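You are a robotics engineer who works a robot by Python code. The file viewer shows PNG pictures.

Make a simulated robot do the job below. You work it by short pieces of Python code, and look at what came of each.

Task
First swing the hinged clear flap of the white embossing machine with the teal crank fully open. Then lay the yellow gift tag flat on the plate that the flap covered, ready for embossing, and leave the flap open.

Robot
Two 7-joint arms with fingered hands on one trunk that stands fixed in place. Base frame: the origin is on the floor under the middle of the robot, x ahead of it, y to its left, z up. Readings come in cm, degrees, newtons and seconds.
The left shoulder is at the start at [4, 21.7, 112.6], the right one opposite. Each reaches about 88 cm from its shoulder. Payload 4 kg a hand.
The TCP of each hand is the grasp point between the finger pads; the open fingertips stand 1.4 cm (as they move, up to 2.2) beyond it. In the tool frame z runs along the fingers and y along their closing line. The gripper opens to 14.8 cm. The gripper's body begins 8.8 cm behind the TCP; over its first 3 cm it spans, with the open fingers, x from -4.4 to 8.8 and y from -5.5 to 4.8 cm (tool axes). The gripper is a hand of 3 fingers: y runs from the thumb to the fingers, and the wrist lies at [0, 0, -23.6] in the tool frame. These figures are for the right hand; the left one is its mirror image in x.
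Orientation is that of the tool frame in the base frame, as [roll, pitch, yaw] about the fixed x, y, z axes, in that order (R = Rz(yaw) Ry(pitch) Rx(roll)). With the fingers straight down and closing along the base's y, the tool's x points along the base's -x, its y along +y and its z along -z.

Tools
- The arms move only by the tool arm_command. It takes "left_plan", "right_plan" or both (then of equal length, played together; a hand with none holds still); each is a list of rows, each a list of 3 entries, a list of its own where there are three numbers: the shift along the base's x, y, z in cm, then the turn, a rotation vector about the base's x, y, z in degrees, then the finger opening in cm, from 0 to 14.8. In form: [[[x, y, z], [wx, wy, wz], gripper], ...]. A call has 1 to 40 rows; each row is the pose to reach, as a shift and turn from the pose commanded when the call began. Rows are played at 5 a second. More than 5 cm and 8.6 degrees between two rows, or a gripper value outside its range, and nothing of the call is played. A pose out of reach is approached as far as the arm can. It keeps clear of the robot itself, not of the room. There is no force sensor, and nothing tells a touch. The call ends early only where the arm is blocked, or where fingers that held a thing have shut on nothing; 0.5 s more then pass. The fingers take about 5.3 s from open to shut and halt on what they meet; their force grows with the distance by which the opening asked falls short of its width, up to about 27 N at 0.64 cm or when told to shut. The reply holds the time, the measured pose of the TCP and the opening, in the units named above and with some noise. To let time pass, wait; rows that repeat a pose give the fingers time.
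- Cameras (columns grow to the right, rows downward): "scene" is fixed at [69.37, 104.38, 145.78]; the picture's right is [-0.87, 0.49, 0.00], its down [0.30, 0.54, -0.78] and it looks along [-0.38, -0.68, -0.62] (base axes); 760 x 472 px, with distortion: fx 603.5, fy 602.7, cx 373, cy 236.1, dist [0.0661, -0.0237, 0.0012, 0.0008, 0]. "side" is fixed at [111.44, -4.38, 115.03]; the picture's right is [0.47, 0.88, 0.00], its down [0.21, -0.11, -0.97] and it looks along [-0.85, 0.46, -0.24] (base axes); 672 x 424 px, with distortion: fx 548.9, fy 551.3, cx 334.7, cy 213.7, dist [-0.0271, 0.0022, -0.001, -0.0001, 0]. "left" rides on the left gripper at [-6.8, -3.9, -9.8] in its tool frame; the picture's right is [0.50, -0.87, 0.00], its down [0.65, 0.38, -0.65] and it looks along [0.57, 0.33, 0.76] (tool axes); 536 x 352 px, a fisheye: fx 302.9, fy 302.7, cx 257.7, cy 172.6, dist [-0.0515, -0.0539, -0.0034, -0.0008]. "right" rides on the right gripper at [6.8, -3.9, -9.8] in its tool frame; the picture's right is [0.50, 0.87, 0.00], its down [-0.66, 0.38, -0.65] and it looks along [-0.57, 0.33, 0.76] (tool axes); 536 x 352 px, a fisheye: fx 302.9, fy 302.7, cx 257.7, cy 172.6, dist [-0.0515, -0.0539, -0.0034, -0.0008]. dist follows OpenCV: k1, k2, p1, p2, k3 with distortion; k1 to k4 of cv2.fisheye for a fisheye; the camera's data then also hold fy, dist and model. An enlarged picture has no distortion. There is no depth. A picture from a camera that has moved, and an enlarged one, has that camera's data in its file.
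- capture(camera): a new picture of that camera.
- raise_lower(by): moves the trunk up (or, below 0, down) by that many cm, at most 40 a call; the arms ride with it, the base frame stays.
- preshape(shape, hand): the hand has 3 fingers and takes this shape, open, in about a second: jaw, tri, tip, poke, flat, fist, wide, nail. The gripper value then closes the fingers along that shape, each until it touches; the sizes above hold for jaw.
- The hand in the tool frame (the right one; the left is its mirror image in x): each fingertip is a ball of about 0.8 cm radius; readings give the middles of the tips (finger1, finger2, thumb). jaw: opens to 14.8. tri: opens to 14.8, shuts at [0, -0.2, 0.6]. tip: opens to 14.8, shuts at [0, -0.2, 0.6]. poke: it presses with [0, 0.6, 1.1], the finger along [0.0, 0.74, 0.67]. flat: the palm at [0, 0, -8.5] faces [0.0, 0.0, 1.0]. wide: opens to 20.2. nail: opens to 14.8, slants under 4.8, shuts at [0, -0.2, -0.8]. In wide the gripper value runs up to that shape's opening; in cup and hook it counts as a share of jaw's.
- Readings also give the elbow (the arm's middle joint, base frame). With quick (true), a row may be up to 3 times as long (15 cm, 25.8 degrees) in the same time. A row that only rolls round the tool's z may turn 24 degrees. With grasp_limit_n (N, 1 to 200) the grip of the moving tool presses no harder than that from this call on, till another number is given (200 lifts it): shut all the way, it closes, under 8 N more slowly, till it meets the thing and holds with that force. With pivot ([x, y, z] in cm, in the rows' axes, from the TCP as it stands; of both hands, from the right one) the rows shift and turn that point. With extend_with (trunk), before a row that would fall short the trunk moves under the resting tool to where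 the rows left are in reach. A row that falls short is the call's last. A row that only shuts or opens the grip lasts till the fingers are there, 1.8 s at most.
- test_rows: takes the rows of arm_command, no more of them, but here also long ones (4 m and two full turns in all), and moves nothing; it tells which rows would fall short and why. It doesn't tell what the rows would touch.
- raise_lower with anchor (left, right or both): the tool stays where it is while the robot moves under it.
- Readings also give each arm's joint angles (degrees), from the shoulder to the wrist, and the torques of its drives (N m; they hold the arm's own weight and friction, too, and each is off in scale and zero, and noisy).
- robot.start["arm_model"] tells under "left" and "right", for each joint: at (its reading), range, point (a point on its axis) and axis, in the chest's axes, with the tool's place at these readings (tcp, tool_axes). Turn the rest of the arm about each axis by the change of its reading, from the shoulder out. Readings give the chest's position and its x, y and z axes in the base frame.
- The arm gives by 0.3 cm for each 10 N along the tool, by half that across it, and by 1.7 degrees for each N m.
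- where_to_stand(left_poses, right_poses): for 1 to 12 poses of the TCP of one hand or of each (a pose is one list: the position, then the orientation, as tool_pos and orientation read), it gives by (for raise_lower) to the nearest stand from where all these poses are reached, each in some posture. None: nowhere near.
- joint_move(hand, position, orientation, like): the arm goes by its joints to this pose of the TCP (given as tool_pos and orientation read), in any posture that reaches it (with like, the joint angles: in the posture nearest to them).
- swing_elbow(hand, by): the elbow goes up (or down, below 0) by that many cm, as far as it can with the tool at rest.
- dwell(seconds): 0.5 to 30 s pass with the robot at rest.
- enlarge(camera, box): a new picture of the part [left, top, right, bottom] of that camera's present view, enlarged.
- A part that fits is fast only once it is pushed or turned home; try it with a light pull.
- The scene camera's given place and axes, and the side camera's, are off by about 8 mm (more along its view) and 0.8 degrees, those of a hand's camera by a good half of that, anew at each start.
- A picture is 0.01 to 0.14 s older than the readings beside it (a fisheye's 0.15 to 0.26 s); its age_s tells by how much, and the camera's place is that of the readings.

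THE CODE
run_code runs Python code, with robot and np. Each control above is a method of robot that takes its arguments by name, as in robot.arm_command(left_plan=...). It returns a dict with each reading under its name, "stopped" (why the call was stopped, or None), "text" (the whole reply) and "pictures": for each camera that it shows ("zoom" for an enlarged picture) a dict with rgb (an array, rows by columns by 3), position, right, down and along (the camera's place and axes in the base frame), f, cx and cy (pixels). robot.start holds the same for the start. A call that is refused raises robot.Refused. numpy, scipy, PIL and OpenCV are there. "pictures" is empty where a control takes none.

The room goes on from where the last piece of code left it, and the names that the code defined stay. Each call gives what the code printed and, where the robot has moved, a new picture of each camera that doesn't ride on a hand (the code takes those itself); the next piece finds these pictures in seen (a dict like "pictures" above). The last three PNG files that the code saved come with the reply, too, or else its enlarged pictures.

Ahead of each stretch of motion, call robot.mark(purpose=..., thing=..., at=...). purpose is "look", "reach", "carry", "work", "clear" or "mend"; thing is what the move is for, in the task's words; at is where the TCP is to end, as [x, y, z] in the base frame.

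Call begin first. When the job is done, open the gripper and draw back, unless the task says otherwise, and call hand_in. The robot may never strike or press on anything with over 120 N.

Request:
begin()

```text
The code runs in /workdir/runs/start0.
t: 0.0
left_tool_pos: [37.83, 45.49, 106.39]
left_orientation: [-179.9, 0.0, -179.9]
left_gripper_width: 14.8
left_shape: jaw
left_fingertips: [[-7.0, 4.1, 0.57], [7.15, 4.08, 0.6], [0.07, -8.14, 0.62]]
left_joint angles: [-9.2, 124.2, 10.4, 104.9, -87.0, 97.2, -101.1]
left_joint torques: [8.66, 11.65, 5.78, -2.73, 0.08, -0.03, 0.2]
left_elbow: [10.38, 51.55, 132.94]
right_tool_pos: [50.41, 4.56, 106.52]
right_orientation: [-180.0, 0.0, 179.9]
right_gripper_width: 14.8
right_shape: jaw
right_fingertips: [[7.17, 4.06, 0.58], [-7.07, 4.08, 0.55], [0.04, -8.21, 0.55]]
right_joint angles: [108.5, 3.1, -85.5, 72.6, -117.6, 124.9, 117.9]
right_joint torques: [18.98, 1.97, 5.21, -1.32, -0.09, 0.14, 0.0]
right_elbow: [38.65, -20.55, 124.45]
trunk travel left (down, up): [-29.6, 20.9]
chest position: [0.4, 0.18, 112.6]
chest axes: [[1.0, 0.0004, -0.004], [-0.0004, 1.0, -0.0021], [0.004, 0.0021, 1.0]]
at 0 s; pictures: scene, side
```

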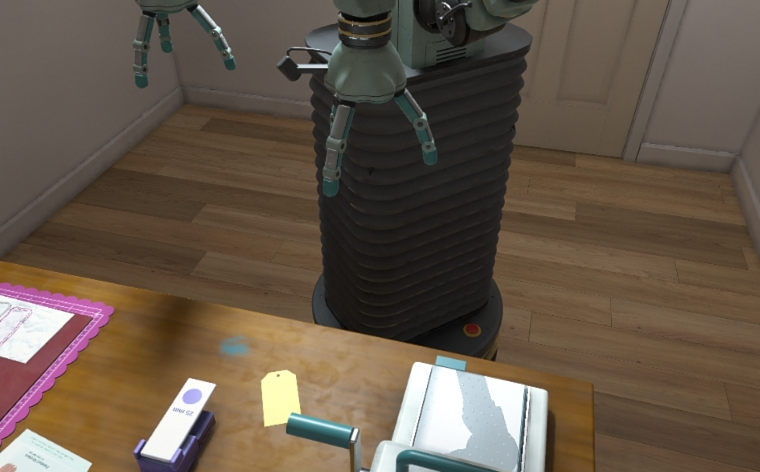

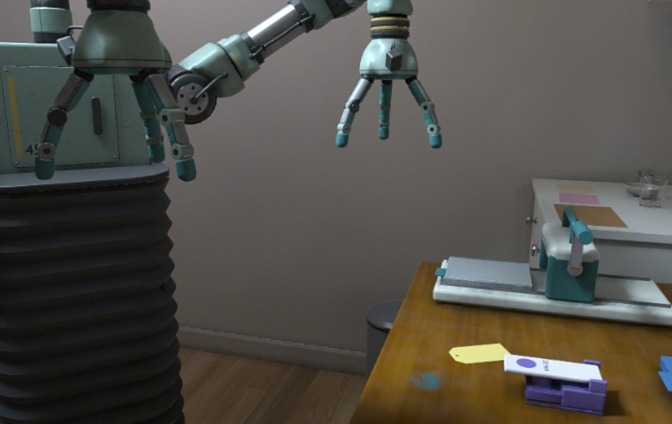

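```python
from PIL import Image
import cv2
print(robot.start.keys())
print(robot.start["arm_model"])
def save(p,name):
    Image.fromarray(np.asarray(p['rgb']).astype(np.uint8)).save(name)
a=robot.enlarge(camera="scene",box=[350,330,580,472]); print(a['text']); zA=a['pictures']['zoom']; save(zA,'zA.png')
print({k:v for k,v in zA.items() if k!='rgb'}, zA['rgb'].shape)
b=robot.enlarge(camera="side",box=[420,190,672,340]); zB=b['pictures']['zoom']; save(zB,'zB.png')
print({k:v for k,v in zB.items() if k!='rgb'}, zB['rgb'].shape)
c=robot.capture(camera="left"); L0=c['pictures']['left']; save(L0,'L0.png')
print({k:v for k,v in L0.items() if k!='rgb'}, L0['rgb'].shape)
```

```text
dict_keys(['stopped', 'text', 't', 'left_tool_pos', 'left_orientation', 'left_gripper_width', 'left_shape', 'left_fingertips', 'left_joint angles', 'left_joint torques', 'left_elbow', 'right_tool_pos', 'right_orientation', 'right_gripper_width', 'right_shape', 'right_fingertips', 'right_joint angles', 'right_joint torques', 'right_elbow', 'trunk travel left (down, up)', 'chest position', 'chest axes', 'pictures', 'arm_model'])
{'left': {'at': [-9.23, 124.21, 10.4, 104.93, -87.03, 97.23, -101.14], 'range': [[-66.0, 170.0], [-23.0, 147.0], [-147.0, 147.0], [2.0, 144.0], [-164.0, 164.0], [-164.0, 164.0], [-172.0, 172.0]], 'point': [[3.55, 14.41, 0.13], [3.55, 21.42, 0.14], [4.52, 30.47, 6.24], [9.76, 51.28, 20.47], [19.12, 50.84, 20.75], [36.85, 44.96, 17.92], [36.89, 44.98, 12.42]], 'axis': [[0.0, -1.0, -0.0021], [0.9877, 0.0003, -0.1564], [-0.0879, -0.8258, -0.557], [0.0511, 0.5547, -0.8305], [-0.9386, 0.3108, 0.1498], [-0.1721, 0.8478, 0.5016], [-0.0074, -0.0032, 1.0]], 'slides': [False, False, False, False, False, False, False], 'tcp': [37.03, 45.04, -5.65], 'tool_axes': [[-1.0, -0.0013, -0.0074],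 [-0.0013, 1.0, 0.0032], [0.0074, 0.0032, -1.0]]}, 'right': {'at': [108.54, 3.12, -85.54, 72.63, -117.61, 124.94, 117.93], 'range': [[-66.0, 170.0], [-23.0, 147.0], [-147.0, 147.0], [2.0, 144.0], [-164.0, 164.0], [-164.0, 164.0], [-172.0, 172.0]], 'point': [[3.55, -14.88, 0.07], [3.55, -21.89, 0.05], [13.91, -22.5, 3.57], [38.16, -20.91, 12.06], [43.58, -13.67, 14.54], [49.39, 3.96, 18.04], [49.43, 3.99, 12.54]], 'axis': [[0.0, -1.0, -0.0021], [0.3218, 0.002, -0.9468], [0.9454, -0.0552, 0.3212], [-0.3248, -0.0797, 0.9424], [0.3075, 0.9334, 0.1849], [-0.4022, 0.7673, -0.4995], [0.0061, 0.0041, -1.0]], 'slides': [False, False, False, False, False, False, False], 'tcp': [49.54, 4.06, -5.53], 'tool_axes': [[-1.0, 0.0005, -0.0061], [0.0004, 1.0, 0.0041], [0.0061, 0.0041, -1.0]]}}
3.34 times; it has an f, cx and cy of its own
{'position': array([ 69.37, 104.38, 145.78]), 'right': array([-0.874 ,  0.4859,  0.    ]), 'down': array([ 0.3023,  0.5437, -0.783 ]), 'along': array([-0.3805, -0.6843, -0.6221]), 'f': 2012.9, 'cx': 76.5, 'cy': -308.6, 'age_s': 0.02} (473, 760, 3)
{'position': array([111.44,  -4.38, 115.03]), 'right': array([0.4748, 0.8801, 0.    ]), 'down': array([ 0.2113, -0.114 , -0.9708]), 'along': array([-0.8544,  0.4609, -0.2401]), 'f': 1440.1, 'cx': -223.9, 'cy': 74.9, 'age_s': 0.022} (422, 672, 3)
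{'position': array([ 44.67,  41.55, 115.97]), 'right': array([-0.4991, -0.8666,  0.0013]), 'down': array([-0.6551,  0.3783,  0.6541]), 'along': array([-0.5673,  0.3256, -0.7564]), 'f': 302.9, 'cx': 257.7, 'cy': 172.6, 'fy': 302.7, 'dist': array([-0.0515, -0.0539, -0.0034, -0.0008]), 'model': 'fisheye', 'age_s': 0.22} (352, 536, 3)
at 0 s; pictures: zA.png, zB.png, L0.png
```

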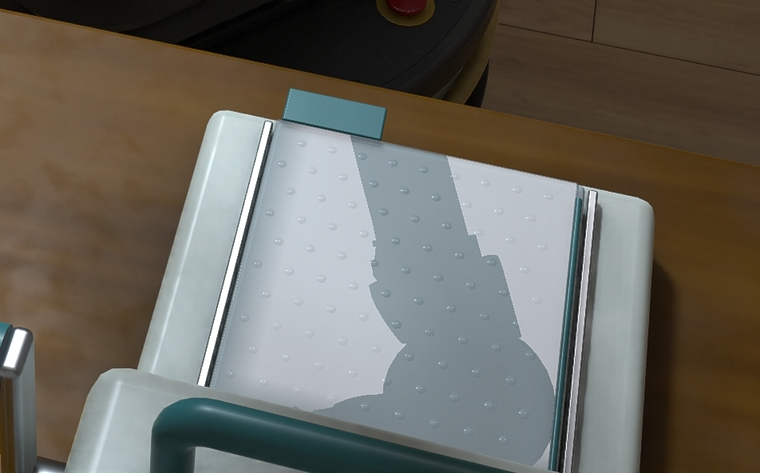

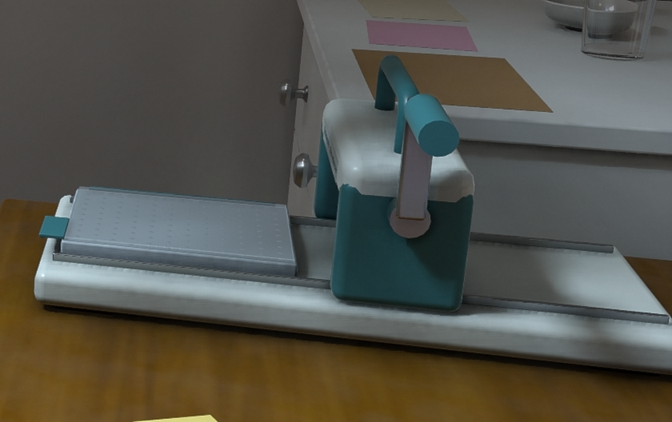

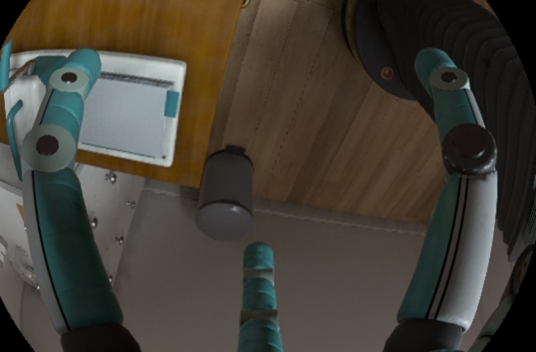

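```python
def zoom(cam,box,name):
    a=robot.enlarge(camera=cam,box=box); z=a['pictures']['zoom']; save(z,name); return z
zC=zoom("side",[425,240,545,315],'zC.png')
zD=zoom("left",[70,40,210,180],'zD.png')
print({k:v for k,v in zD.items() if k!='rgb'}, zD['rgb'].shape)
c=robot.capture(camera="right"); R0=c['pictures']['right']; save(R0,'R0.png')
print({k:v for k,v in R0.items() if k!='rgb'})
```

```text
{'position': array([ 44.67,  41.55, 115.97]), 'right': array([-0.4991, -0.8666,  0.0013]), 'down': array([-0.6551,  0.3783,  0.6541]), 'along': array([-0.5673,  0.3256, -0.7564]), 'f': 777.1, 'cx': 659.3, 'cy': 489.7, 'age_s': 0.22} (536, 536, 3)
{'position': array([ 43.55,   0.68, 116.23]), 'right': array([-5.000e-01,  8.661e-01,  8.000e-04]), 'down': array([0.6561, 0.3782, 0.6531]), 'along': array([ 0.5653,  0.3271, -0.7573]), 'f': 302.9, 'cx': 257.7, 'cy': 172.6, 'fy': 302.7, 'dist': array([-0.0515, -0.0539, -0.0034, -0.0008]), 'model': 'fisheye', 'age_s': 0.209}
at 0 s; pictures: zC.png, zD.png, R0.png
```

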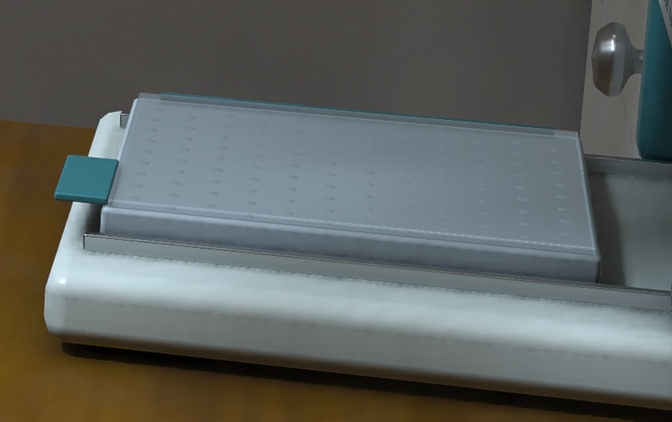

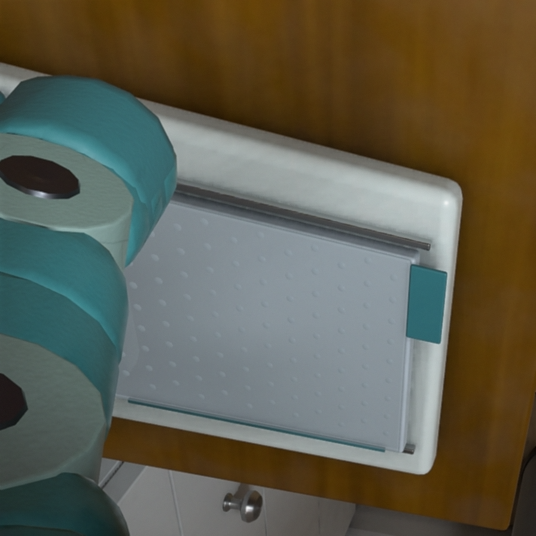

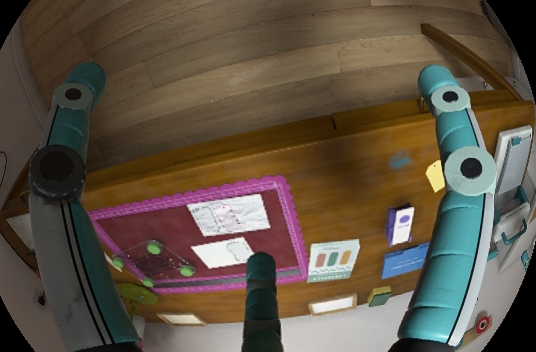

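```python
np.set_printoptions(precision=2,suppress=True)
def ray(p,u,v):
    fx=p['f']; fy=p.get('fy',fx)
    if 'dist' in p and p['dist'] is not None:
        K=np.array([[fx,0,p['cx']],[0,fy,p['cy']],[0,0,1.]])
        pt=np.array([[[u,v]]],float)
        if p.get('model')=='fisheye': x,y=cv2.fisheye.undistortPoints(pt,K,np.array(p['dist'],float))[0,0]
        else: x,y=cv2.undistortPoints(pt,K,np.array(p['dist'],float))[0,0]
    else: x=(u-p['cx'])/fx; y=(v-p['cy'])/fy
    d=x*np.array(p['right'])+y*np.array(p['down'])+np.array(p['along'])
    return np.array(p['position'],float), d/np.linalg.norm(d)
def proj(p,X):
    X=np.atleast_2d(np.array(X,float))-np.array(p['position'])
    c=np.stack([X@np.array(p['right']),X@np.array(p['down']),X@np.array(p['along'])],1)
    fx=p['f']; fy=p.get('fy',fx)
    K=np.array([[fx,0,p['cx']],[0,fy,p['cy']],[0,0,1.]])
    if 'dist' in p and p['dist'] is not None:
        if p.get('model')=='fisheye': return cv2.fisheye.projectPoints(c[None],np.zeros(3),np.zeros(3),K,np.array(p['dist'],float))[0][0]
        return cv2.projectPoints(c,np.zeros(3),np.zeros(3),K,np.array(p['dist'],float))[0][:,0]
    return np.stack([fx*c[:,0]/c[:,2]+p['cx'],fy*c[:,1]/c[:,2]+p['cy']],1)
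def tri(*obs):
    A=np.zeros((3,3));b=np.zeros(3);rs=[ray(*o) for o in obs]
    for o,d in rs:
        M=np.eye(3)-np.outer(d,d);A+=M;b+=M@o
    X=np.linalg.solve(A,b)
    return X,np.array([np.linalg.norm(np.cross(X-o,d)) for o,d in rs])
def onz(p,u,v,z):
    o,d=ray(p,u,v); return o+d*(z-o[2])/d[2]
pts={'tab_of':[(zA,290,89),(zC,54,196),(zD,447,271)],
'tab_on':[(zA,386,108),(zC,66,155),(zD,441,343)],
'tab_if':[(zA,283,119),(zC,107,201),(zD,411,265)],
'tab_in':[(zA,382,137),(zC,118,160),(zD,407,338)],
'hinge0':[(zA,581,199),(zC,161,94),(zD,385,449)],
'railA':[(zA,268,122),(zC,85,235),(zD,431,246)],
'railB':[(zA,593,192),(zC,122,114),(zD,414,452)]}
for k,v in pts.items(): print(k,*tri(*v), tri(*v[:2])[0])
S0=robot.start['pictures']['scene']; D0=robot.start['pictures']['side']
zE=zoom("scene",[220,350,350,440],'zE.png')
zF=zoom("side",[425,320,537,390],'zF.png')
zG=zoom("scene",[270,390,480,472],'zG.png')
```

```text
tab_of [34.32 59.23 78.97] [0.46 0.43 0.7 ] [33.75 59.1  78.74]
tab_on [31.34 62.14 79.04] [0.41 0.45 0.67] [30.8  61.98 78.81]
tab_if [35.52 60.51 79.03] [0.47 0.44 0.69] [34.97 60.36 78.77]
tab_in [32.52 63.43 79.12] [0.48 0.45 0.68] [31.98 63.26 78.85]
hinge0 [27.33 69.83 79.01] [0.51 0.47 0.73] [26.71 69.69 78.74]
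railA [35.56 59.57 77.92] [0.43 0.4  0.64] [35.04 59.45 77.7 ]
railB [25.86 69.24 77.89] [0.43 0.47 0.66] [25.31 69.06 77.62]
at 0 s; pictures: zE.png, zF.png, zG.png
```

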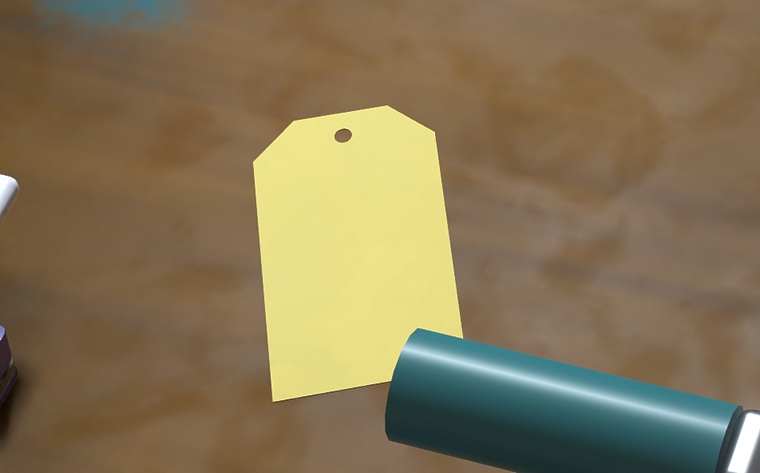

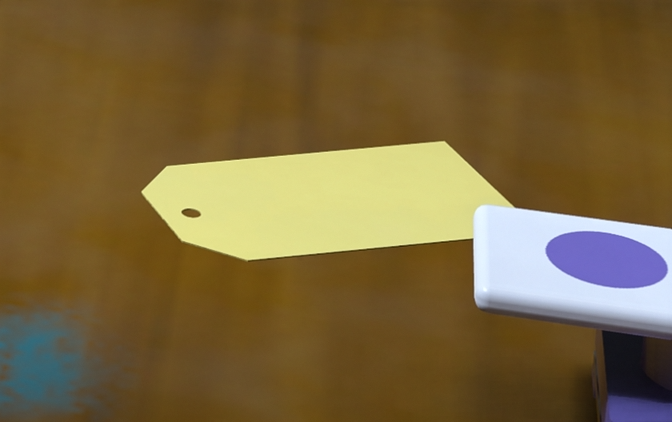

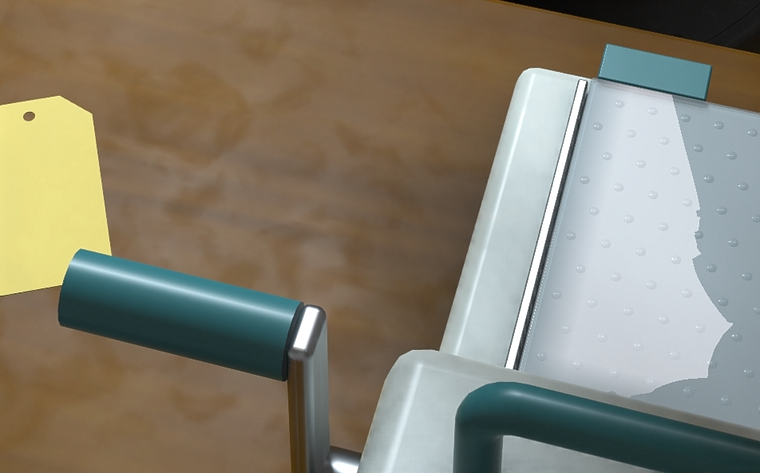

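```python
pts={'hole':[(zE,343,135),(zF,191,213)],
't1':[(zE,293,121),(zF,181,240)],
't2':[(zE,387,106),(zF,142,192)],
't3':[(zE,435,132),(zF,166,166)],
't0':[(zE,253,162),(zF,247,260)]}
T={}
for k,v in pts.items(): T[k]=tri(*v)[0]; print(k,*tri(*v))
zt=np.mean([T[k][2] for k in T]); print(zt)
print('t5',onz(zE,273,401,zt),'t4',onz(zF,444,141,zt))
for uv in [(0,261),(100,279),(300,319),(420,347),(593,383),(594,470)]: print('edge scene',uv,onz(S0,*uv,zt))
for uv in [(421,262),(352,420)]: print('edge side',uv,onz(D0,*uv,zt))
for uv in [(104,207),(136,99),(579,138),(598,252),(555,130)]: print('plate',uv,onz(zC,*uv,78.7))
zH=zoom("scene",[0,240,380,472],'zH.png')
zI=zoom("side",[336,200,672,424],'zI.png')
zJ=zoom("right",[380,90,536,290],'zJ.png')
```

```text
hole [53.85 47.76 74.28] [0.01 0.01]
t1 [54.86 46.6  74.29] [0.02 0.02]
t2 [52.38 47.4  74.27] [0.01 0.01]
t3 [51.56 48.89 74.26] [0.01 0.01]
t0 [56.36 47.41 74.27] [0. 0.]
74.27292764472247
t5 [58.65 54.85 74.27] t4 [54.02 56.31 74.27]
edge scene (0, 261) [87.02 -0.34 74.27]
edge scene (100, 279) [72.7  13.18 74.27]
edge scene (300, 319) [46.48 38.87 74.27]
edge scene (420, 347) [32.68 53.31 74.27]
edge scene (593, 383) [14.46 70.96 74.27]
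edge scene (594, 470) [24.34 80.88 74.27]
edge side (421, 262) [16.07 69.47 74.27]
edge side (352, 420) [60.26 25.65 74.27]
plate (104, 207) [35.46 59.94 78.7 ]
plate (136, 99) [26.93 68.43 78.7 ]
plate (579, 138) [38.02 79.63 78.7 ]
plate (598, 252) [46.38 71.41 78.7 ]
plate (555, 130) [36.97 79.54 78.7 ]
at 0 s; pictures: zH.png, zI.png, zJ.png
```

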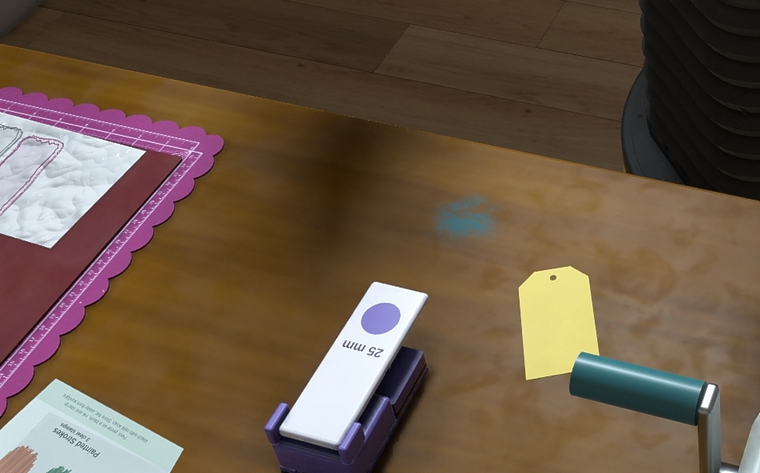

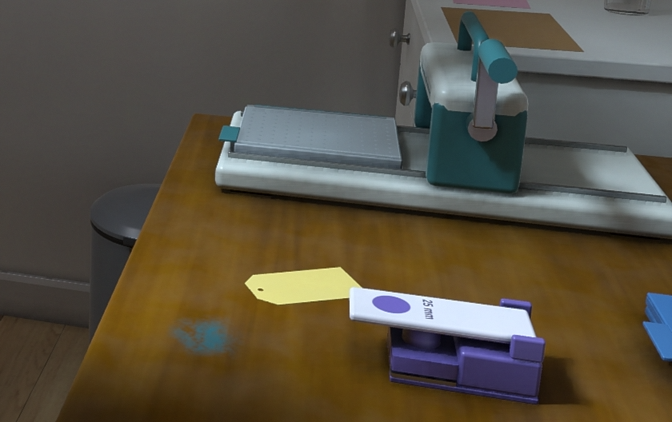

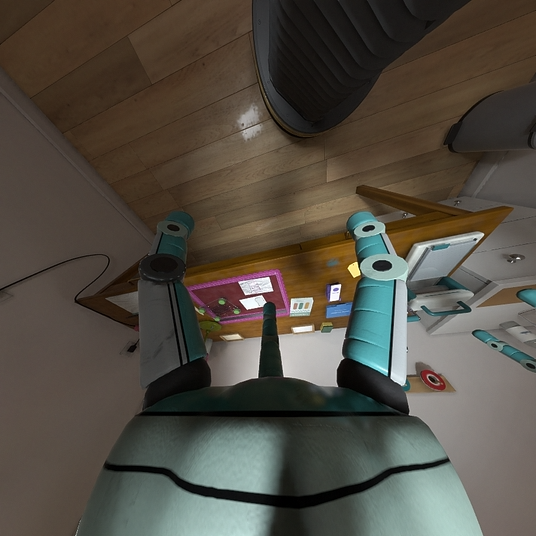

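```python
from scipy.spatial.transform import Rotation as Rot
def Rof(o): return Rot.from_euler('xyz',o,degrees=True).as_matrix()
def tips(r,h):
    return np.array(r[h+'_tool_pos'])+np.array(r[h+'_fingertips'])@Rof(r[h+'_orientation']).T
st=robot.start
TP=np.vstack([tips(st,'left'),tips(st,'right')]); print(TP)
tipz={}
def sheet(ims,cols,name,sz=None):
    h,w=ims[0].shape[:2]
    rows=(len(ims)+cols-1)//cols
    S=np.zeros((rows*h,cols*w,3),np.uint8)
    for i,im in enumerate(ims): S[(i//cols)*h:(i//cols+1)*h,(i%cols)*w:(i%cols+1)*w]=im
    Image.fromarray(S).save(name)
for cam,P in (('scene',S0),('side',D0)):
    uv=proj(P,TP); print(cam,uv)
    ims=[]
    for i,(u,v) in enumerate(uv):
        H,W=P['rgb'].shape[:2]; w=W/6/2; h=H/6/2
        u0=min(max(u,w),W-w); v0=min(max(v,h),H-h)
        z=robot.enlarge(camera=cam,box=[int(u0-w),int(v0-h),int(u0+w),int(v0+h)])['pictures']['zoom']
        tipz[cam,i]=z
        c=proj(z,TP[i])[0]; rad=0.8*z['f']/((TP[i]-z['position'])@z['along'])
        im=np.ascontiguousarray(z['rgb']).astype(np.uint8).copy()
        im=(255*(im/255.)**0.6).astype(np.uint8)
        M=np.array([[2,0,160-2*c[0]],[0,2,160-2*c[1]]],float)
        im=cv2.warpAffine(im,M,(320,320),flags=cv2.INTER_CUBIC)
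        cv2.circle(im,(160,160),int(2*rad),(255,0,0),1); cv2.circle(im,(160,160),2,(255,0,0),-1)
        ims.append(im)
    sheet(ims,3,f'tips_{cam}.png')
```

```text
[[ 44.82  49.6  105.81]
 [ 30.67  49.56 105.78]
 [ 37.77  37.35 105.78]
 [ 43.25   8.63 105.94]
 [ 57.49   8.63 105.97]
 [ 50.36  -3.65 105.97]]
scene [[329.52 186.4 ]
 [429.3  156.38]
 [336.82 129.05]
 [229.35  61.97]
 [140.36  78.8 ]
 [166.32  44.49]]
side [[438.32 139.72]
 [386.77 132.04]
 [346.07 139.58]
 [162.29 155.15]
 [191.64 172.21]
 [ 52.11 171.57]]
at 0 s; pictures: tips_scene.png, tips_side.png
```

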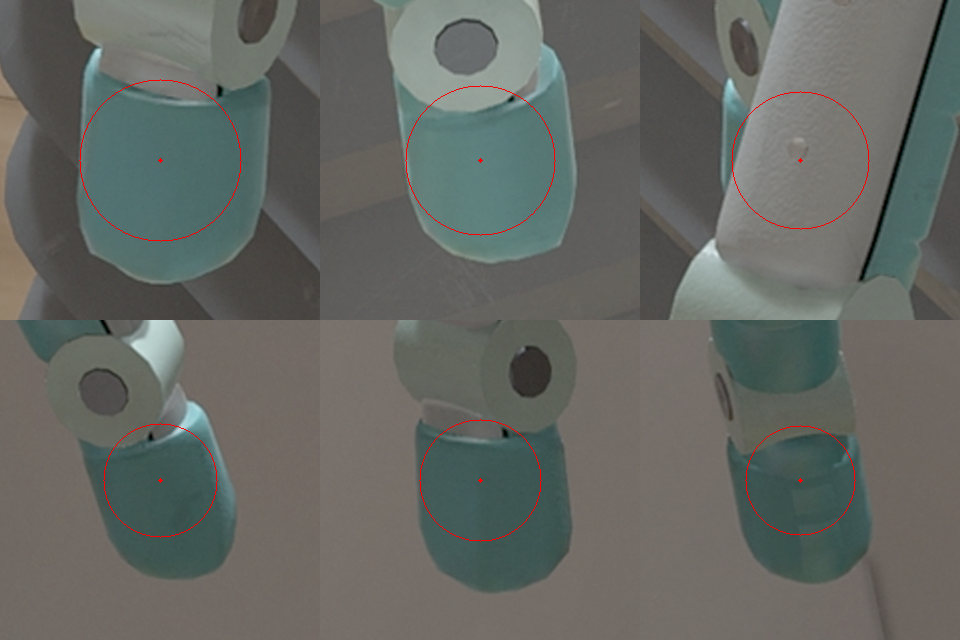

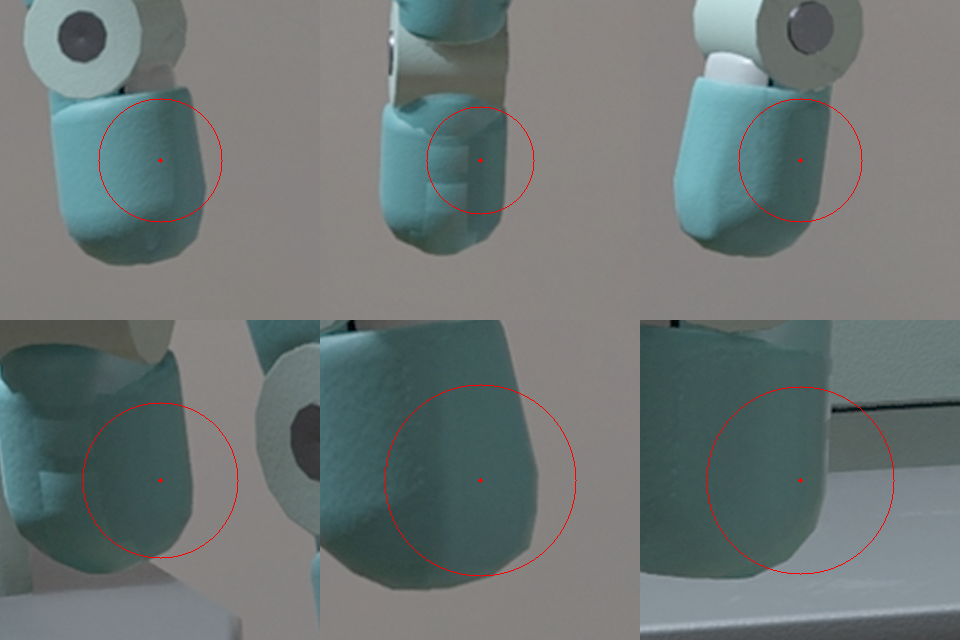

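```python
zJ=zoom("right",[370,140,470,250],'zJ.png')
zK=zoom("scene",[110,365,280,472],'zK.png')
zL=zoom("side",[490,340,620,424],'zL.png')
```

```text
at 0 s; pictures: zJ.png, zK.png, zL.png
```

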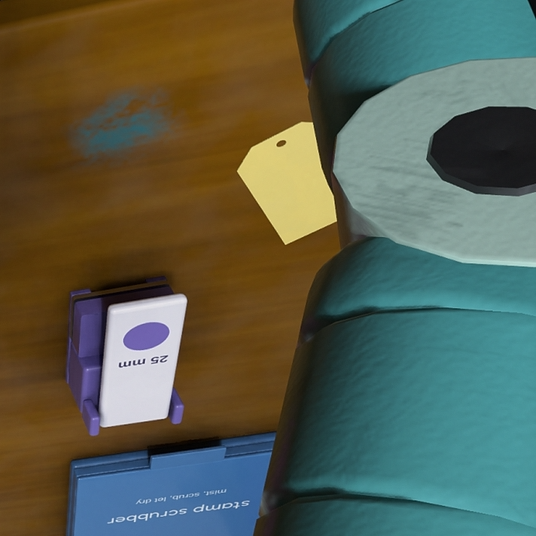

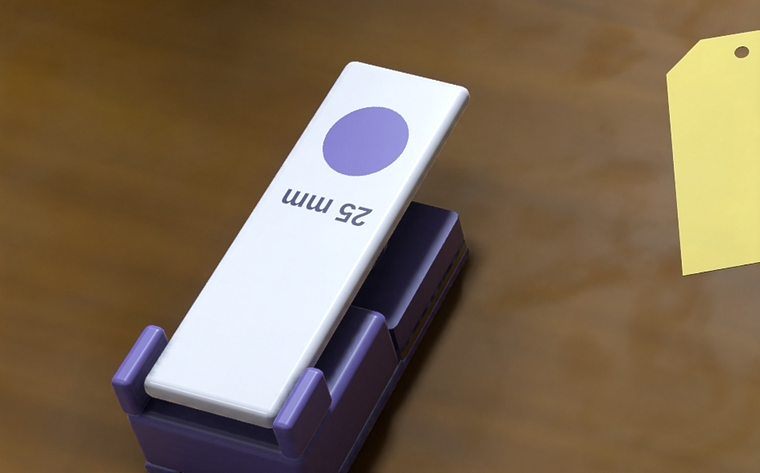

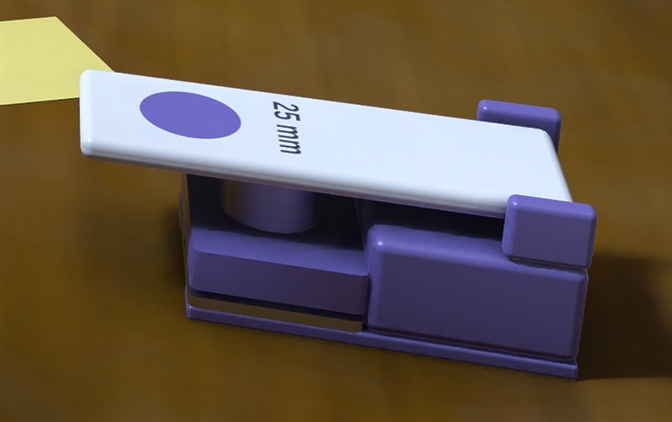

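```python
zM=zoom("side",[415,250,495,310],'zM.png')
zN=zoom("left",[140,50,230,195],'zN.png')
zO=zoom("scene",[480,360,606,440],'zO.png')
```

```text
at 0 s; pictures: zM.png, zN.png, zO.png
```

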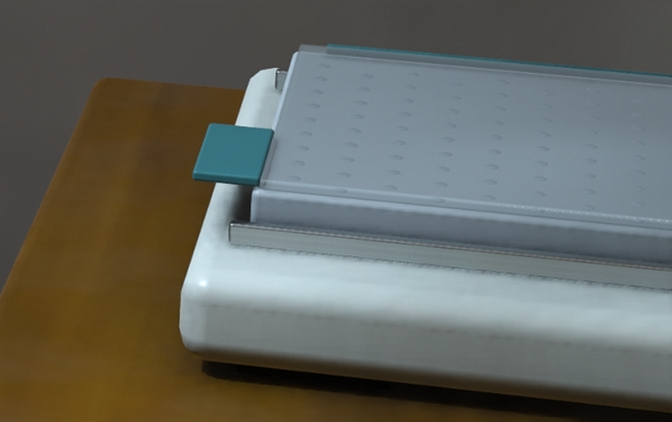

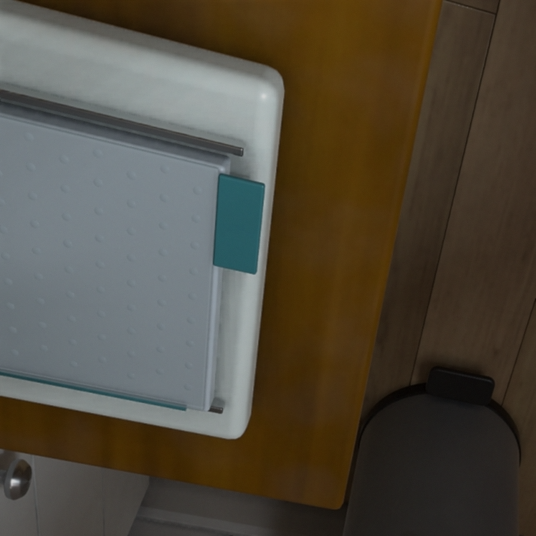

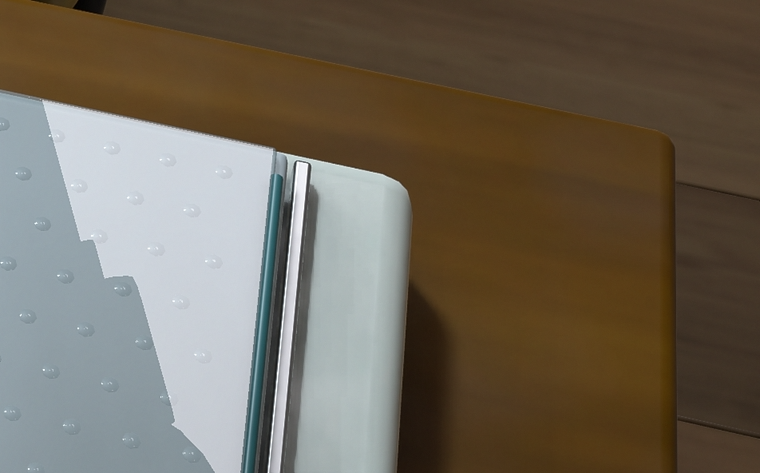

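```python
from scipy.optimize import least_squares
CAMS=['scene','side','left','right']
def tagp(p,cam,r=None):
    p['cam']=cam; p['Rt']=np.eye(3) if cam in('scene','side') else Rof(r[cam+'_orientation']); return p
for p in (S0,zA,zE,zG,zH,zK,zO): tagp(p,'scene')
for p in (D0,zB,zC,zF,zI,zL,zM): tagp(p,'side')
for p in (L0,zD,zN): tagp(p,'left',st)
for p in (R0,zJ): tagp(p,'right',st)
for (c,i),p in tipz.items(): tagp(p,c)
COR={c:np.zeros(6) for c in CAMS}
def cor(p,C=None):
    x=(C or COR)[p['cam']]; q=dict(p); Rt=p['Rt']
    dR=Rot.from_rotvec(Rt@np.radians(x[3:])).as_matrix()
    q['position']=np.array(p['position'])+Rt@x[:3]
    for k in('right','down','along'): q[k]=dR@np.array(p[k])
    return q
known=[]
for cam,d in (('scene',{0:(170,197),1:(172,181),3:(178,200),4:(175,206),5:(170,204)}),('side',{0:(132,203),1:(123,201),2:(108,195),3:(100,175),4:(105,174),5:(75,164)})):
    for i,(u,v) in d.items():
        z=tipz[cam,i]; c=proj(z,TP[i])[0]+(np.array([u,v])-160)/2
        known.append((TP[i],z,c[0],c[1]))
F={'tab_of':[(zA,290,89),(zM,193,175),(zN,265,183)],
'tab_on':[(zA,386,108),(zM,208,124),(zN,257,274)],
'tab_if':[(zA,283,119),(zM,260,180),(zN,219,175)],
'tab_in':[(zA,382,137),(zM,274,129),(zN,213,265)],
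'hinge0':[(zO,278,175),(zM,328,45),(zN,186,408)],
'railA':[(zA,268,122),(zM,231,224),(zN,243,152)],
'railB':[(zO,303,162),(zM,277,71),(zN,223,412)],
'corner':[(zO,668,136),(zM,101,78),(zN,341,507)],
'hole':[(zE,343,135),(zF,191,213),(zJ,281,143.5)],
't1':[(zE,293,121),(zF,181,240),(zJ,251,147)],
't2':[(zE,387,106),(zF,142,192),(zJ,302,122)],
't3':[(zE,435,132),(zF,166,166)],
't0':[(zE,253,162),(zF,247,260),(zJ,237,171)],
't5':[(zE,273,401),(zJ,286,244)],
'dot':[(zK,365.5,141),(zL,190,114),(zJ,146,336)]}
def angres(p,u,v,X):
    o,d=ray(p,u,v); w=X-o; e=w-d*(w@d)
    return [e@p['right'],e@p['down'],e@p['along']]
def bundle():
    global COR,PT
    ks=list(F); X0=[tri(*F[k])[0] for k in ks]
    def f(x):
        C={c:x[6*i:6*i+6] for i,c in enumerate(CAMS)}; r=[]
        for c in CAMS:
            s=1 if c in('scene','side') else .55
            r+=list(C[c][:3]/(.55*s))+list(C[c][3:]/(.5*s))
        for X,p,u,v in known: r+=list(np.array(angres(cor(p,C),u,v,X))/0.12)
        for j,k in enumerate(ks):
            for p,u,v in F[k]: r+=list(np.array(angres(cor(p,C),u,v,x[24+3*j:27+3*j]))/(0.2 if k=='corner' else 0.06))
        return r
    s=least_squares(f,np.concatenate([np.zeros(24)]+X0))
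    COR={c:s.x[6*i:6*i+6] for i,c in enumerate(CAMS)}
    PT={k:s.x[24+3*j:27+3*j] for j,k in enumerate(ks)}
    sd=np.sqrt(np.diag(np.linalg.inv(s.jac.T@s.jac)))
    print('cost',s.cost,COR)
    for j,k in enumerate(ks): print(k,PT[k],ab(PT[k]),sd[24+3*j:27+3*j],tri(*[(cor(p),u,v) for p,u,v in F[k]])[1])
q2=np.sqrt(.5)
AB=np.array([[q2,q2,0],[-q2,q2,0],[0,0,1]])
ab=lambda X: AB@np.array(X,float)
W=lambda X: AB.T@np.array(X,float)
bundle()
```

```text
cost 10.30284876278172 {'scene': array([ 0.07,  0.07,  0.36, -0.23, -0.41, -0.17]), 'side': array([-0.34,  0.31, -0.23,  0.6 ,  0.16, -0.22]), 'left': array([ 0.43,  0.13, -0.11, -0.1 ,  0.2 , -0.03]), 'right': array([-0.  , -0.13,  0.21,  0.23, -0.01, -0.03])}
tab_of [34.5  59.41 79.75] [66.4  17.61 79.75] [0.14 0.12 0.12] [0.03 0.02 0.03]
tab_on [31.56 62.3  79.82] [66.37 21.74 79.82] [0.14 0.13 0.13] [0.03 0.02 0.02]
tab_if [35.69 60.68 79.81] [68.15 17.67 79.81] [0.13 0.12 0.12] [0.02 0.02 0.01]
tab_in [32.77 63.57 79.9 ] [68.13 21.78 79.9 ] [0.14 0.13 0.13] [0.08 0.04 0.04]
hinge0 [27.64 69.91 79.86] [68.97 29.89 79.86] [0.16 0.14 0.14] [0.02 0.02 0.03]
railA [35.73 59.77 78.72] [67.53 17.   78.72] [0.13 0.12 0.13] [0.02 0.   0.02]
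railB [26.12 69.33 78.73] [67.5  30.55 78.73] [0.17 0.14 0.15] [0.04 0.02 0.05]
corner [15.46 71.1  74.98] [61.21 39.35 74.98] [0.28 0.21 0.25] [0.06 0.09 0.1 ]
hole [54.38 48.01 75.3 ] [72.4  -4.51 75.3 ] [0.12 0.13 0.12] [0.01 0.01 0.01]
t1 [55.37 46.85 75.29] [72.28 -6.03 75.29] [0.12 0.13 0.12] [0.02 0.02 0.01]
t2 [52.9  47.67 75.28] [71.12 -3.7  75.28] [0.12 0.13 0.12] [0.01 0.01 0.02]
t3 [52.1  49.15 75.27] [71.6  -2.09 75.27] [0.13 0.13 0.12] [0. 0.]
t0 [56.87 47.64 75.3 ] [73.9  -6.53 75.3 ] [0.12 0.13 0.12] [0.   0.01 0.01]
t5 [59.17 55.04 75.31] [80.76 -2.92 75.31] [0.13 0.14 0.14] [0. 0.]
dot [66.41 48.98 79.61] [ 81.6  -12.33  79.61] [0.12 0.14 0.13] [0.02 0.01 0.01]
at 0 s; pictures: none, as the robot has not moved
```

```python
def Z(p,u,v,z): return ab(onz(cor(p),u,v,z))
def onplane(p,u,v,ax,val):
    o,d=ray(cor(p),u,v); o=ab(o); d=ab(d); return o+d*(val-o[ax])/d[ax]
def T3(*obs):
    X,e=tri(*[(cor(p),u,v) for p,u,v in obs]); return ab(X),e
zt=75.25
for uv in [(0,44),(300,104),(500,145),(700,188)]: print('edge scene',Z(zH,*uv,zt))
for uv in [(105,16),(400,78),(650,129)]: print('edge scene',Z(zO,*uv,zt))
for uv in [(190,118),(130,255),(60,415)]: print('edge side',Z(zI,*uv,zt))
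for uv in [(442,0),(392,255),(347,490)]: print('edge left',Z(zN,*uv,zt))
print('plate')
for uv in [(104,207),(136,99),(579,138),(598,252),(555,130)]: print(uv,Z(zC,*uv,79.6))
print('side face b=17.4',[onplane(zM,*uv,1,17.4) for uv in [(252,190),(252,222)]])
print('rail b=16.85',[onplane(zM,*uv,1,16.85) for uv in [(229,225),(229,243)]])
print('tab b=17.6',[onplane(zM,*uv,1,17.62) for uv in [(193,175),(193,180),(258,186)]])
print('base',[Z(zN,*uv,77.3) for uv in [(284,85),(265,270),(247,425),(150,34),(150,424)]])
print('base',[Z(zA,*uv,77.7) for uv in [(230,111),(630,194)]])
print('base side',[onplane(zM,*uv,1,15.3) for uv in [(180,320),(182,295),(200,360),(203,284)]])
print('crank end',T3((zG,68,288),(zB,438,138)))
print('crank top',T3((zG,312,318),(zB,418,98)))
print('housing corner',T3((zG,415,352),(zB,345,165)))
print('housing',[onplane(zB,*uv,1,15) for uv in [(333,295),(342,180),(462,308),(473,185)]])
print('handle', T3((zG,480,390),(zB,407,90)))
```

```text
edge scene [ 61.4  -62.03  75.25]
edge scene [ 61.19 -32.    75.25]
edge scene [ 61.16 -13.81  75.25]
edge scene [61.34  3.11 75.25]
edge scene [61.41 25.67 75.25]
edge scene [61.44 32.92 75.25]
edge scene [61.42 38.87 75.25]
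edge side [61.03 36.95 75.25]
edge side [61.21 -1.44 75.25]
edge side [ 61.32 -25.22  75.25]
edge left [61.07 10.43 75.25]
edge left [61.06 22.06 75.25]
edge left [60.98 37.57 75.25]
plate
(104, 207) [68.07 17.46 79.6 ]
(136, 99) [68.07 29.76 79.6 ]
(579, 138) [83.78 30.05 79.6 ]
(598, 252) [83.82 18.04 79.6 ]
(555, 130) [82.99 30.74 79.6 ]
side face b=17.4 [array([67.99, 17.4 , 79.59]), array([68.03, 17.4 , 78.69])]
rail b=16.85 [array([67.48, 16.85, 78.74]), array([67.51, 16.85, 78.24])]
tab b=17.6 [array([66.4 , 17.62, 79.76]), array([66.41, 17.62, 79.62]), array([68.12, 17.62, 79.64])]
base [array([66.42, 14.53, 77.3 ]), array([66.42, 23.09, 77.3 ]), array([66.52, 32.4 , 77.3 ]), array([71.53, 13.9 , 77.3 ]), array([71.28, 33.61, 77.3 ])]
base [array([66.55, 15.16, 77.7 ]), array([66.44, 32.08, 77.7 ])]
base side [array([66.48, 15.3 , 76.53]), array([66.5 , 15.3 , 77.23]), array([67.06, 15.3 , 75.47]), array([67.03, 15.3 , 77.6 ])]
crank end (array([89.85,  5.95, 92.25]), array([0.01, 0.01]))
crank top (array([89.5 , 13.06, 92.93]), array([0.1, 0.1]))
housing corner (array([86.11, 15.23, 87.49]), array([0.12, 0.12]))
housing [array([86.08, 15.  , 78.62]), array([85.89, 15.  , 86.6 ]), array([93.93, 15.  , 78.69]), array([93.66, 15.  , 87.02])]
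handle (array([89.69, 18.  , 92.15]), array([0.11, 0.11]))
at 0 s; pictures: none, as the robot has not moved
```

```python
print('hinge far',Z(zC,555,130,79.86),Z(zD,129,402,79.86),Z(zA,553,470,79.86))
AM=st['arm_model']['left']; CP=np.array(st['chest position']); CA=np.array(st['chest axes']).T
def fk(q):
    R=np.eye(3); t=np.zeros(3); P=[]
    for i in range(7):
        p=np.array(AM['point'][i]); a=np.array(AM['axis'][i]); a=a/np.linalg.norm(a)
        P.append(CP+CA@(R@p+t))
        Ri=Rot.from_rotvec(a*np.radians(q[i]-AM['at'][i])).as_matrix()
        t=R@(p-Ri@p)+t; R=R@Ri
    return CP+CA@(R@np.array(AM['tcp'])+t), CA@R@np.array(AM['tool_axes']).T, np.array(P)
print(fk(st['left_joint angles'])[:2])
rx=lambda d:Rot.from_euler('x',d,degrees=True).as_matrix()
ry=lambda d:Rot.from_euler('y',d,degrees=True).as_matrix()
rz=lambda d:Rot.from_euler('z',d,degrees=True).as_matrix()
# table axes; thumb up, fingers pointing into the table
RUP=np.array([[0,-1,0],[0,0,-1],[1,0,0]],float).T
def ori(pitch=0,yaw=0,roll=0): return rz(yaw)@ry(pitch)@rx(roll)@RUP
CMD=dict(p=ab(st['left_tool_pos']),R=AB@Rof(st['left_orientation']),g=14.8)
def rows(path):
    out=[]
    for p,R,g in path:
        w=Rot.from_matrix(R@CMD['R'].T).as_rotvec(degrees=True)
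        out.append([[round(float(x),3) for x in W(np.array(p)-CMD['p'])],[round(float(x),3) for x in W(w)],round(float(g),2)])
    return out
def slerp(R0,R1,s): return Rot.from_rotvec(s*Rot.from_matrix(R1@R0.T).as_rotvec()).as_matrix()@R0
H0=np.array([67.,29.9,79.73])
for roll0 in (0,180):
    R1=ori(0,0,roll0); p1=np.array([66.5,19.7,80.])
    print('turn',np.degrees(Rot.from_matrix(R1@CMD['R'].T).magnitude()))
    path=[(CMD['p']+(np.array([60,19.7,81])-CMD['p'])*s,slerp(CMD['R'],R1,s),3) for s in (.25,.5,.75,1)]
    path+=[(H0+rx(-t)@(p1-H0),rx(-t)@R1,3) for t in range(0,181,15)]
    print(robot.test_rows(left_plan=rows(path))['text'])
```

```text
hinge far [82.93 29.91 79.86] [82.98 30.06 79.86] [81.18 29.99 79.86]
(array([ 37.41,  45.22, 106.73]), array([[-1., -0.,  0.],
       [-0.,  1.,  0.],
       [-0.,  0., -1.]]))
turn 148.5042709332962
left hand would fall short: row 4, 5, 6, 9, 10, 11, 12, 13, 14, 15, 16, 17 (row 4: the arm would meet the robot's body; short by 4.3 cm and 22.0 degrees; another posture of the arm reaches the last pose; with extend_with the robot looks for a place from which the rows are in reach)
left fingertips at the last pose, as now bent (base frame): [[24.0, 70.7, 83.6], [14.0, 80.7, 83.6], [19.0, 75.7, 71.3]]
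turn 98.54307243318627
left hand would fall short: row 2, 3, 4, 5, 6, 7, 8, 9, 10, 11, 12, 13, 14, 15, 16, 17 (row 2: joint 4 at its end (1 is at the shoulder); short by 1.9 cm and 7.0 degrees; another posture of the arm reaches the last pose; with extend_with the robot looks for a place from which the rows are in reach)
left fingertips at the last pose, as now bent (base frame): [[14.0, 80.7, 75.4], [24.0, 70.7, 75.4], [19.0, 75.7, 87.7]]
at 0 s; pictures: scene, side
```

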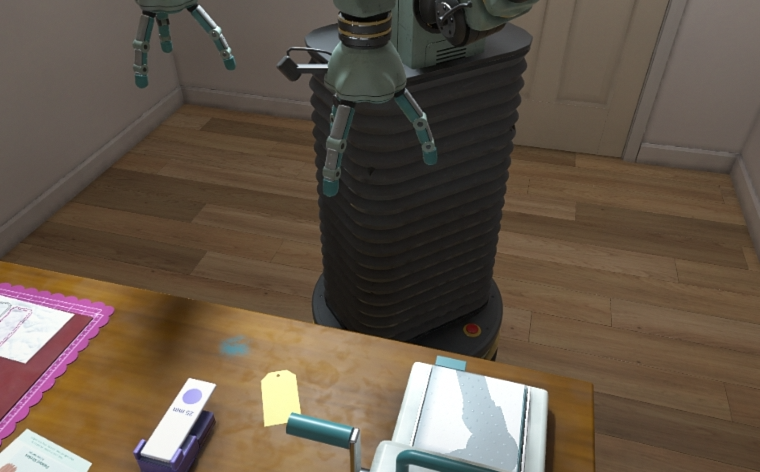

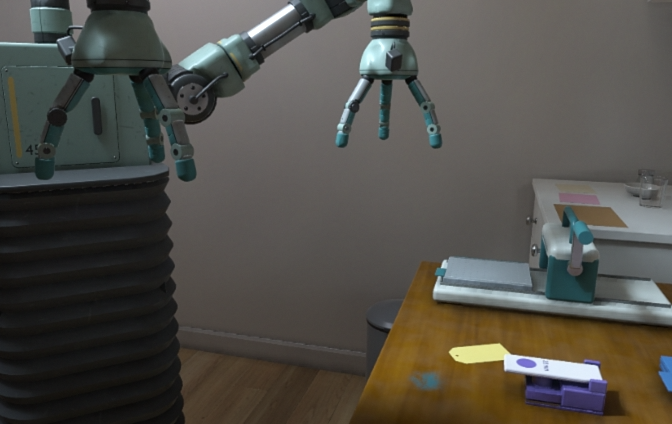

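```python
RNG=np.array(AM['range'])
AX=[np.array(a)/np.linalg.norm(a) for a in AM['axis']]; PP=[np.array(p) for p in AM['point']]
def rod(a,t):
    K=np.array([[0,-a[2],a[1]],[a[2],0,-a[0]],[-a[1],a[0],0]]); return np.eye(3)+np.sin(t)*K+(1-np.cos(t))*K@K
def fkj(q,dz=0):
    R=AB@CA; t=AB@CP+[0,0,dz]; P=[];A=[]
    for i in range(7):
        P.append(R@PP[i]+t); A.append(R@AX[i])
        Ri=rod(AX[i],np.radians(q[i]-AM['at'][i])); t=R@(PP[i]-Ri@PP[i])+t; R=R@Ri
    p=R@np.array(AM['tcp'])+t; P=np.array(P);A=np.array(A)
    return p,R@np.array(AM['tool_axes']).T,P,np.vstack([np.cross(A,p-P).T,20*A.T])
def ik(p,R,q0,dz=0,n=60):
    q=np.array(q0,float)
    for _ in range(n):
        pp,RR,P,J=fkj(q,dz)
        e=np.concatenate([p-pp,20*Rot.from_matrix(R@RR.T).as_rotvec()])
        if np.linalg.norm(e)<.02: break
        d=np.degrees(J.T@np.linalg.solve(J@J.T+1*np.eye(6),e)); d*=min(1,20/np.abs(d).max())
        q=np.clip(q+d,RNG[:,0],RNG[:,1])
    return q,np.linalg.norm(e),P
rng=np.random.default_rng(0)
for dz in (0,-15):
  for roll in (0,180):
    sols=[]
    for k in range(60):
        q,e,P=ik(np.array([66.5,19.7,80]),ori(0,0,roll),rng.uniform(RNG[:,0],RNG[:,1]),dz)
        if e<.05: sols.append((q,P[3]))
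    sols.sort(key=lambda s:(s[0][5]>0,s[1][2]))
    print(dz,roll,len(sols))
    for q,el in sols[::max(1,len(sols)//10)]: print('  ',q.round(0),el.round(0))
```

```text
0 0 35
   [ -8.  -4.  55. 112.  43. -19. 153.] [16. 15. 76.]
   [ -14.    1.   48.  112.   11.  -15. -172.] [15. 20. 77.]
   [ -19.    6.   41.  112.  -22.  -16. -134.] [15. 23. 78.]
   [  67.   14.  147.  112.   86. -131.  105.] [47. -2. 97.]
   [  67.   14.  147.  112.   86. -131.  105.] [47. -2. 97.]
   [ 159.  106.  141.  112.  -14. -110.  -11.] [ 41.  38. 101.]
   [  -1.   -8.   64.  112. -134.   28.  -61.] [17. 10. 76.]
   [ -12.   -1.   50.  112. -164.   15.  -14.] [15. 18. 77.]
   [-23.  10.  36. 112. 132.  21.  58.] [16. 26. 79.]
   [-30.  22.  25. 112. 112.  37.  80.] [19. 33. 82.]
   [155. 108. 147. 112.  96. 107.  97.] [ 40.  39. 100.]
   [  34.   78. -105.  112.   94.  128.  100.] [ 47.  34. 104.]
0 180 31
   [ -4.  -6.  60. 112.  54. -24. -40.] [16. 12. 76.]
   [  5. -10.  71. 112.  68. -36. -54.] [18.  7. 76.]
   [-16.   3.  45. 112.  -2. -15.  23.] [15. 21. 77.]
   [ 28. -12.  98. 112.  79. -66. -66.] [26. -3. 80.]
   [-38.  47.   4. 112. -40. -72. 132.] [28. 41. 91.]
   [  63.   74. -141.  112.   20. -139. -153.] [ 49.  30. 105.]
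   [  67.   72. -147.  112.   24. -142. -149.] [ 50.  29. 105.]
   [  -5.   -6.   59.  112. -139.   23.  131.] [16. 13. 76.]
   [  16.  -13.   84.  112. -132.   51.   92.] [22.  2. 78.]
   [  3.  78. -69. 112.  95. 119. -81.] [ 44.  36. 102.]
   [  67.   72. -147.  112.   94.  142.  -79.] [ 50.  29. 105.]
-15 0 28
   [  -6.    8.   55.  135.   28.  -54. -165.] [22. 19. 62.]
   [ 11.  -2.  69. 135.  47. -65. 168.] [25.  8. 62.]
   [ 36.  -6.  91. 135.  63. -87. 147.] [33. -3. 68.]
   [-35.  35.  35. 135.  -8. -61. -98.] [24. 39. 73.]
   [-48.  50.  30. 135. -13. -75. -71.] [28. 43. 81.]
   [-66.  67.  31. 135. -10. -92. -44.] [34. 44. 90.]
   [ 101.  107. -142.  135.   -7. -100.  -33.] [37. 43. 94.]
   [  92.  104. -137.  135.   -5. -104.  -27.] [39. 43. 95.]
   [  -6.  101.  -55.  135.   10. -125.    3.] [ 45.  37. 102.]
   [ 170.   78.  128.  135.   11. -126.    4.] [ 46.  36. 102.]
   [ -25.  105.  -41.  135.   17. -131.   13.] [ 47.  34. 104.]
   [-18.  17.  46. 135. 164.  52.  12.] [21. 27. 64.]
   [  81.   11.  128.  135.  155.  139. -162.] [49. -6. 90.]
   [ 42.  99. -96. 135. 106. 116.  92.] [43. 40. 99.]
-15 180 30
   [  2.   3.  61. 135.  37. -59.   1.] [23. 14. 61.]
   [ 17.  -4.  75. 135.  51. -70. -18.] [27.  5. 63.]
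   [ 31.  -6.  86. 135.  60. -82. -30.] [31. -2. 66.]
   [ 143.  142. -146.  135.  -10.  -63.   87.] [24. 40. 74.]
   [  56.   -3.  108.  135.   72. -108.  -44.] [40. -8. 76.]
   [-58.  60.  30. 135. -12. -85. 125.] [32. 45. 86.]
   [ -37.   38.   34.  135.  136.   63. -128.] [24. 40. 74.]
   [ -52.   54.   30.  135.  122.   79. -109.] [30. 44. 83.]
   [ 75.   6. 124. 135. 164. 130.  32.] [47. -7. 87.]
   [ 93.  22. 138. 135. 130. 157. -17.] [52. -0. 97.]
at 0 s; pictures: none, as the robot has not moved
```

```python
q0=np.array(st['left_joint angles'])
ppre=np.array([61.5,19.7,80.])
for like in ([-38,47,4,112,-40,-72,-48],[-34,33,15,112,-45,-55,-70],[-40,65,-10,112,-35,-90,-30]):
    q1,e,P=ik(ppre,ori(),like); print(q1.round(0),e,P[3])
    path=[]
    for s in np.linspace(0,1,25)[1:]:
        p,R,P,J=fkj(q0+(q1-q0)*s); path.append((p,R,3))
    for p,R,g in path[2::3]: print('   ',p,R[:,2])
    p1=np.array([66.5,19.7,80.])
    path+=[(H0+rx(-t)@(p1-H0),rx(-t)@ori(),3) for t in range(0,181,15)]
    print(robot.test_rows(left_plan=rows(path))['text'])
```

```text
[-43.  43.   3. 118. -43. -76. -48.] 0.004406113300000985 [24.63 41.52 91.29]
    [ 60.36   1.02 100.12] [-0.01 -0.29 -0.96]
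    [61.37 -3.31 95.45] [ 0.01 -0.57 -0.82]
    [62.47 -6.19 92.63] [ 0.1  -0.78 -0.62]
    [64.17 -6.55 90.87] [ 0.27 -0.88 -0.39]
    [66.09 -3.76 89.1 ] [ 0.51 -0.84 -0.18]
    [67.14  2.14 86.61] [ 0.75 -0.66 -0.05]
    [65.94 10.41 83.34] [ 0.93 -0.36 -0.  ]
    [61.5 19.7 80. ] [ 1. -0. -0.]
left hand would fall short: row 29, 30, 31, 32, 33, 34, 35, 36, 37 (row 29: joint 1, 5 at its end (1 is at the shoulder); short by 1.1 cm and 126.0 degrees; another posture of the arm reaches the last pose; with extend_with the robot looks for a place from which the rows are in reach)
left fingertips at the last pose, as now bent (base frame): [[24.0, 70.7, 83.6], [14.0, 80.7, 83.6], [19.0, 75.7, 71.3]]
[-40.  28.  16. 118. -52. -54. -65.] 0.008064524867168752 [17.88 38.06 86.42]
    [ 59.9    1.1  100.32] [-0.03 -0.3  -0.95]
    [60.58 -3.18 95.96] [-0.02 -0.59 -0.81]
    [61.49 -6.07 93.51] [ 0.05 -0.81 -0.59]
    [63.12 -6.53 92.13] [ 0.22 -0.91 -0.34]
    [65.17 -3.88 90.66] [ 0.47 -0.88 -0.13]
    [66.53  1.91 88.18] [ 0.72 -0.69  0.01]
    [65.72 10.19 84.45] [ 0.92 -0.38  0.04]
    [61.5 19.7 80. ] [ 1. -0. -0.]
left hand would fall short: row 29, 30, 31, 32, 33, 34, 35, 36, 37 (row 29: joint 1, 5 at its end (1 is at the shoulder); short by 1.1 cm and 126.0 degrees; another posture of the arm reaches the last pose; with extend_with the robot looks for a place from which the rows are in reach)
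left fingertips at the last pose, as now bent (base frame): [[24.0, 70.7, 83.6], [14.0, 80.7, 83.6], [19.0, 75.7, 71.3]]
[-42.  57. -10. 118. -32. -95. -32.] 0.008098107510078978 [31.53 41.98 95.58]
    [ 60.7    0.94 100.14] [ 0.01 -0.28 -0.96]
    [62.08 -3.41 95.46] [ 0.04 -0.56 -0.83]
    [63.56 -6.17 92.52] [ 0.14 -0.76 -0.63]
    [65.54 -6.24 90.49] [ 0.32 -0.85 -0.41]
    [67.49 -3.08 88.37] [ 0.56 -0.8  -0.22]
    [68.18  3.07 85.64] [ 0.79 -0.61 -0.1 ]
    [66.38 11.18 82.55] [ 0.95 -0.32 -0.04]
    [61.5  19.69 80.  ] [ 1. -0. -0.]
left hand would fall short: row 29 (row 29: joint 1, 5 at its end (1 is at the shoulder); short by 2.4 cm and 293.0 degrees; another posture of the arm reaches the last pose; with extend_with the robot looks for a place from which the rows are in reach)
left fingertips at the last pose, as now bent (base frame): [[24.0, 70.7, 83.6], [14.0, 80.7, 83.6], [19.0, 75.7, 71.3]]
at 0 s; pictures: scene, side
```

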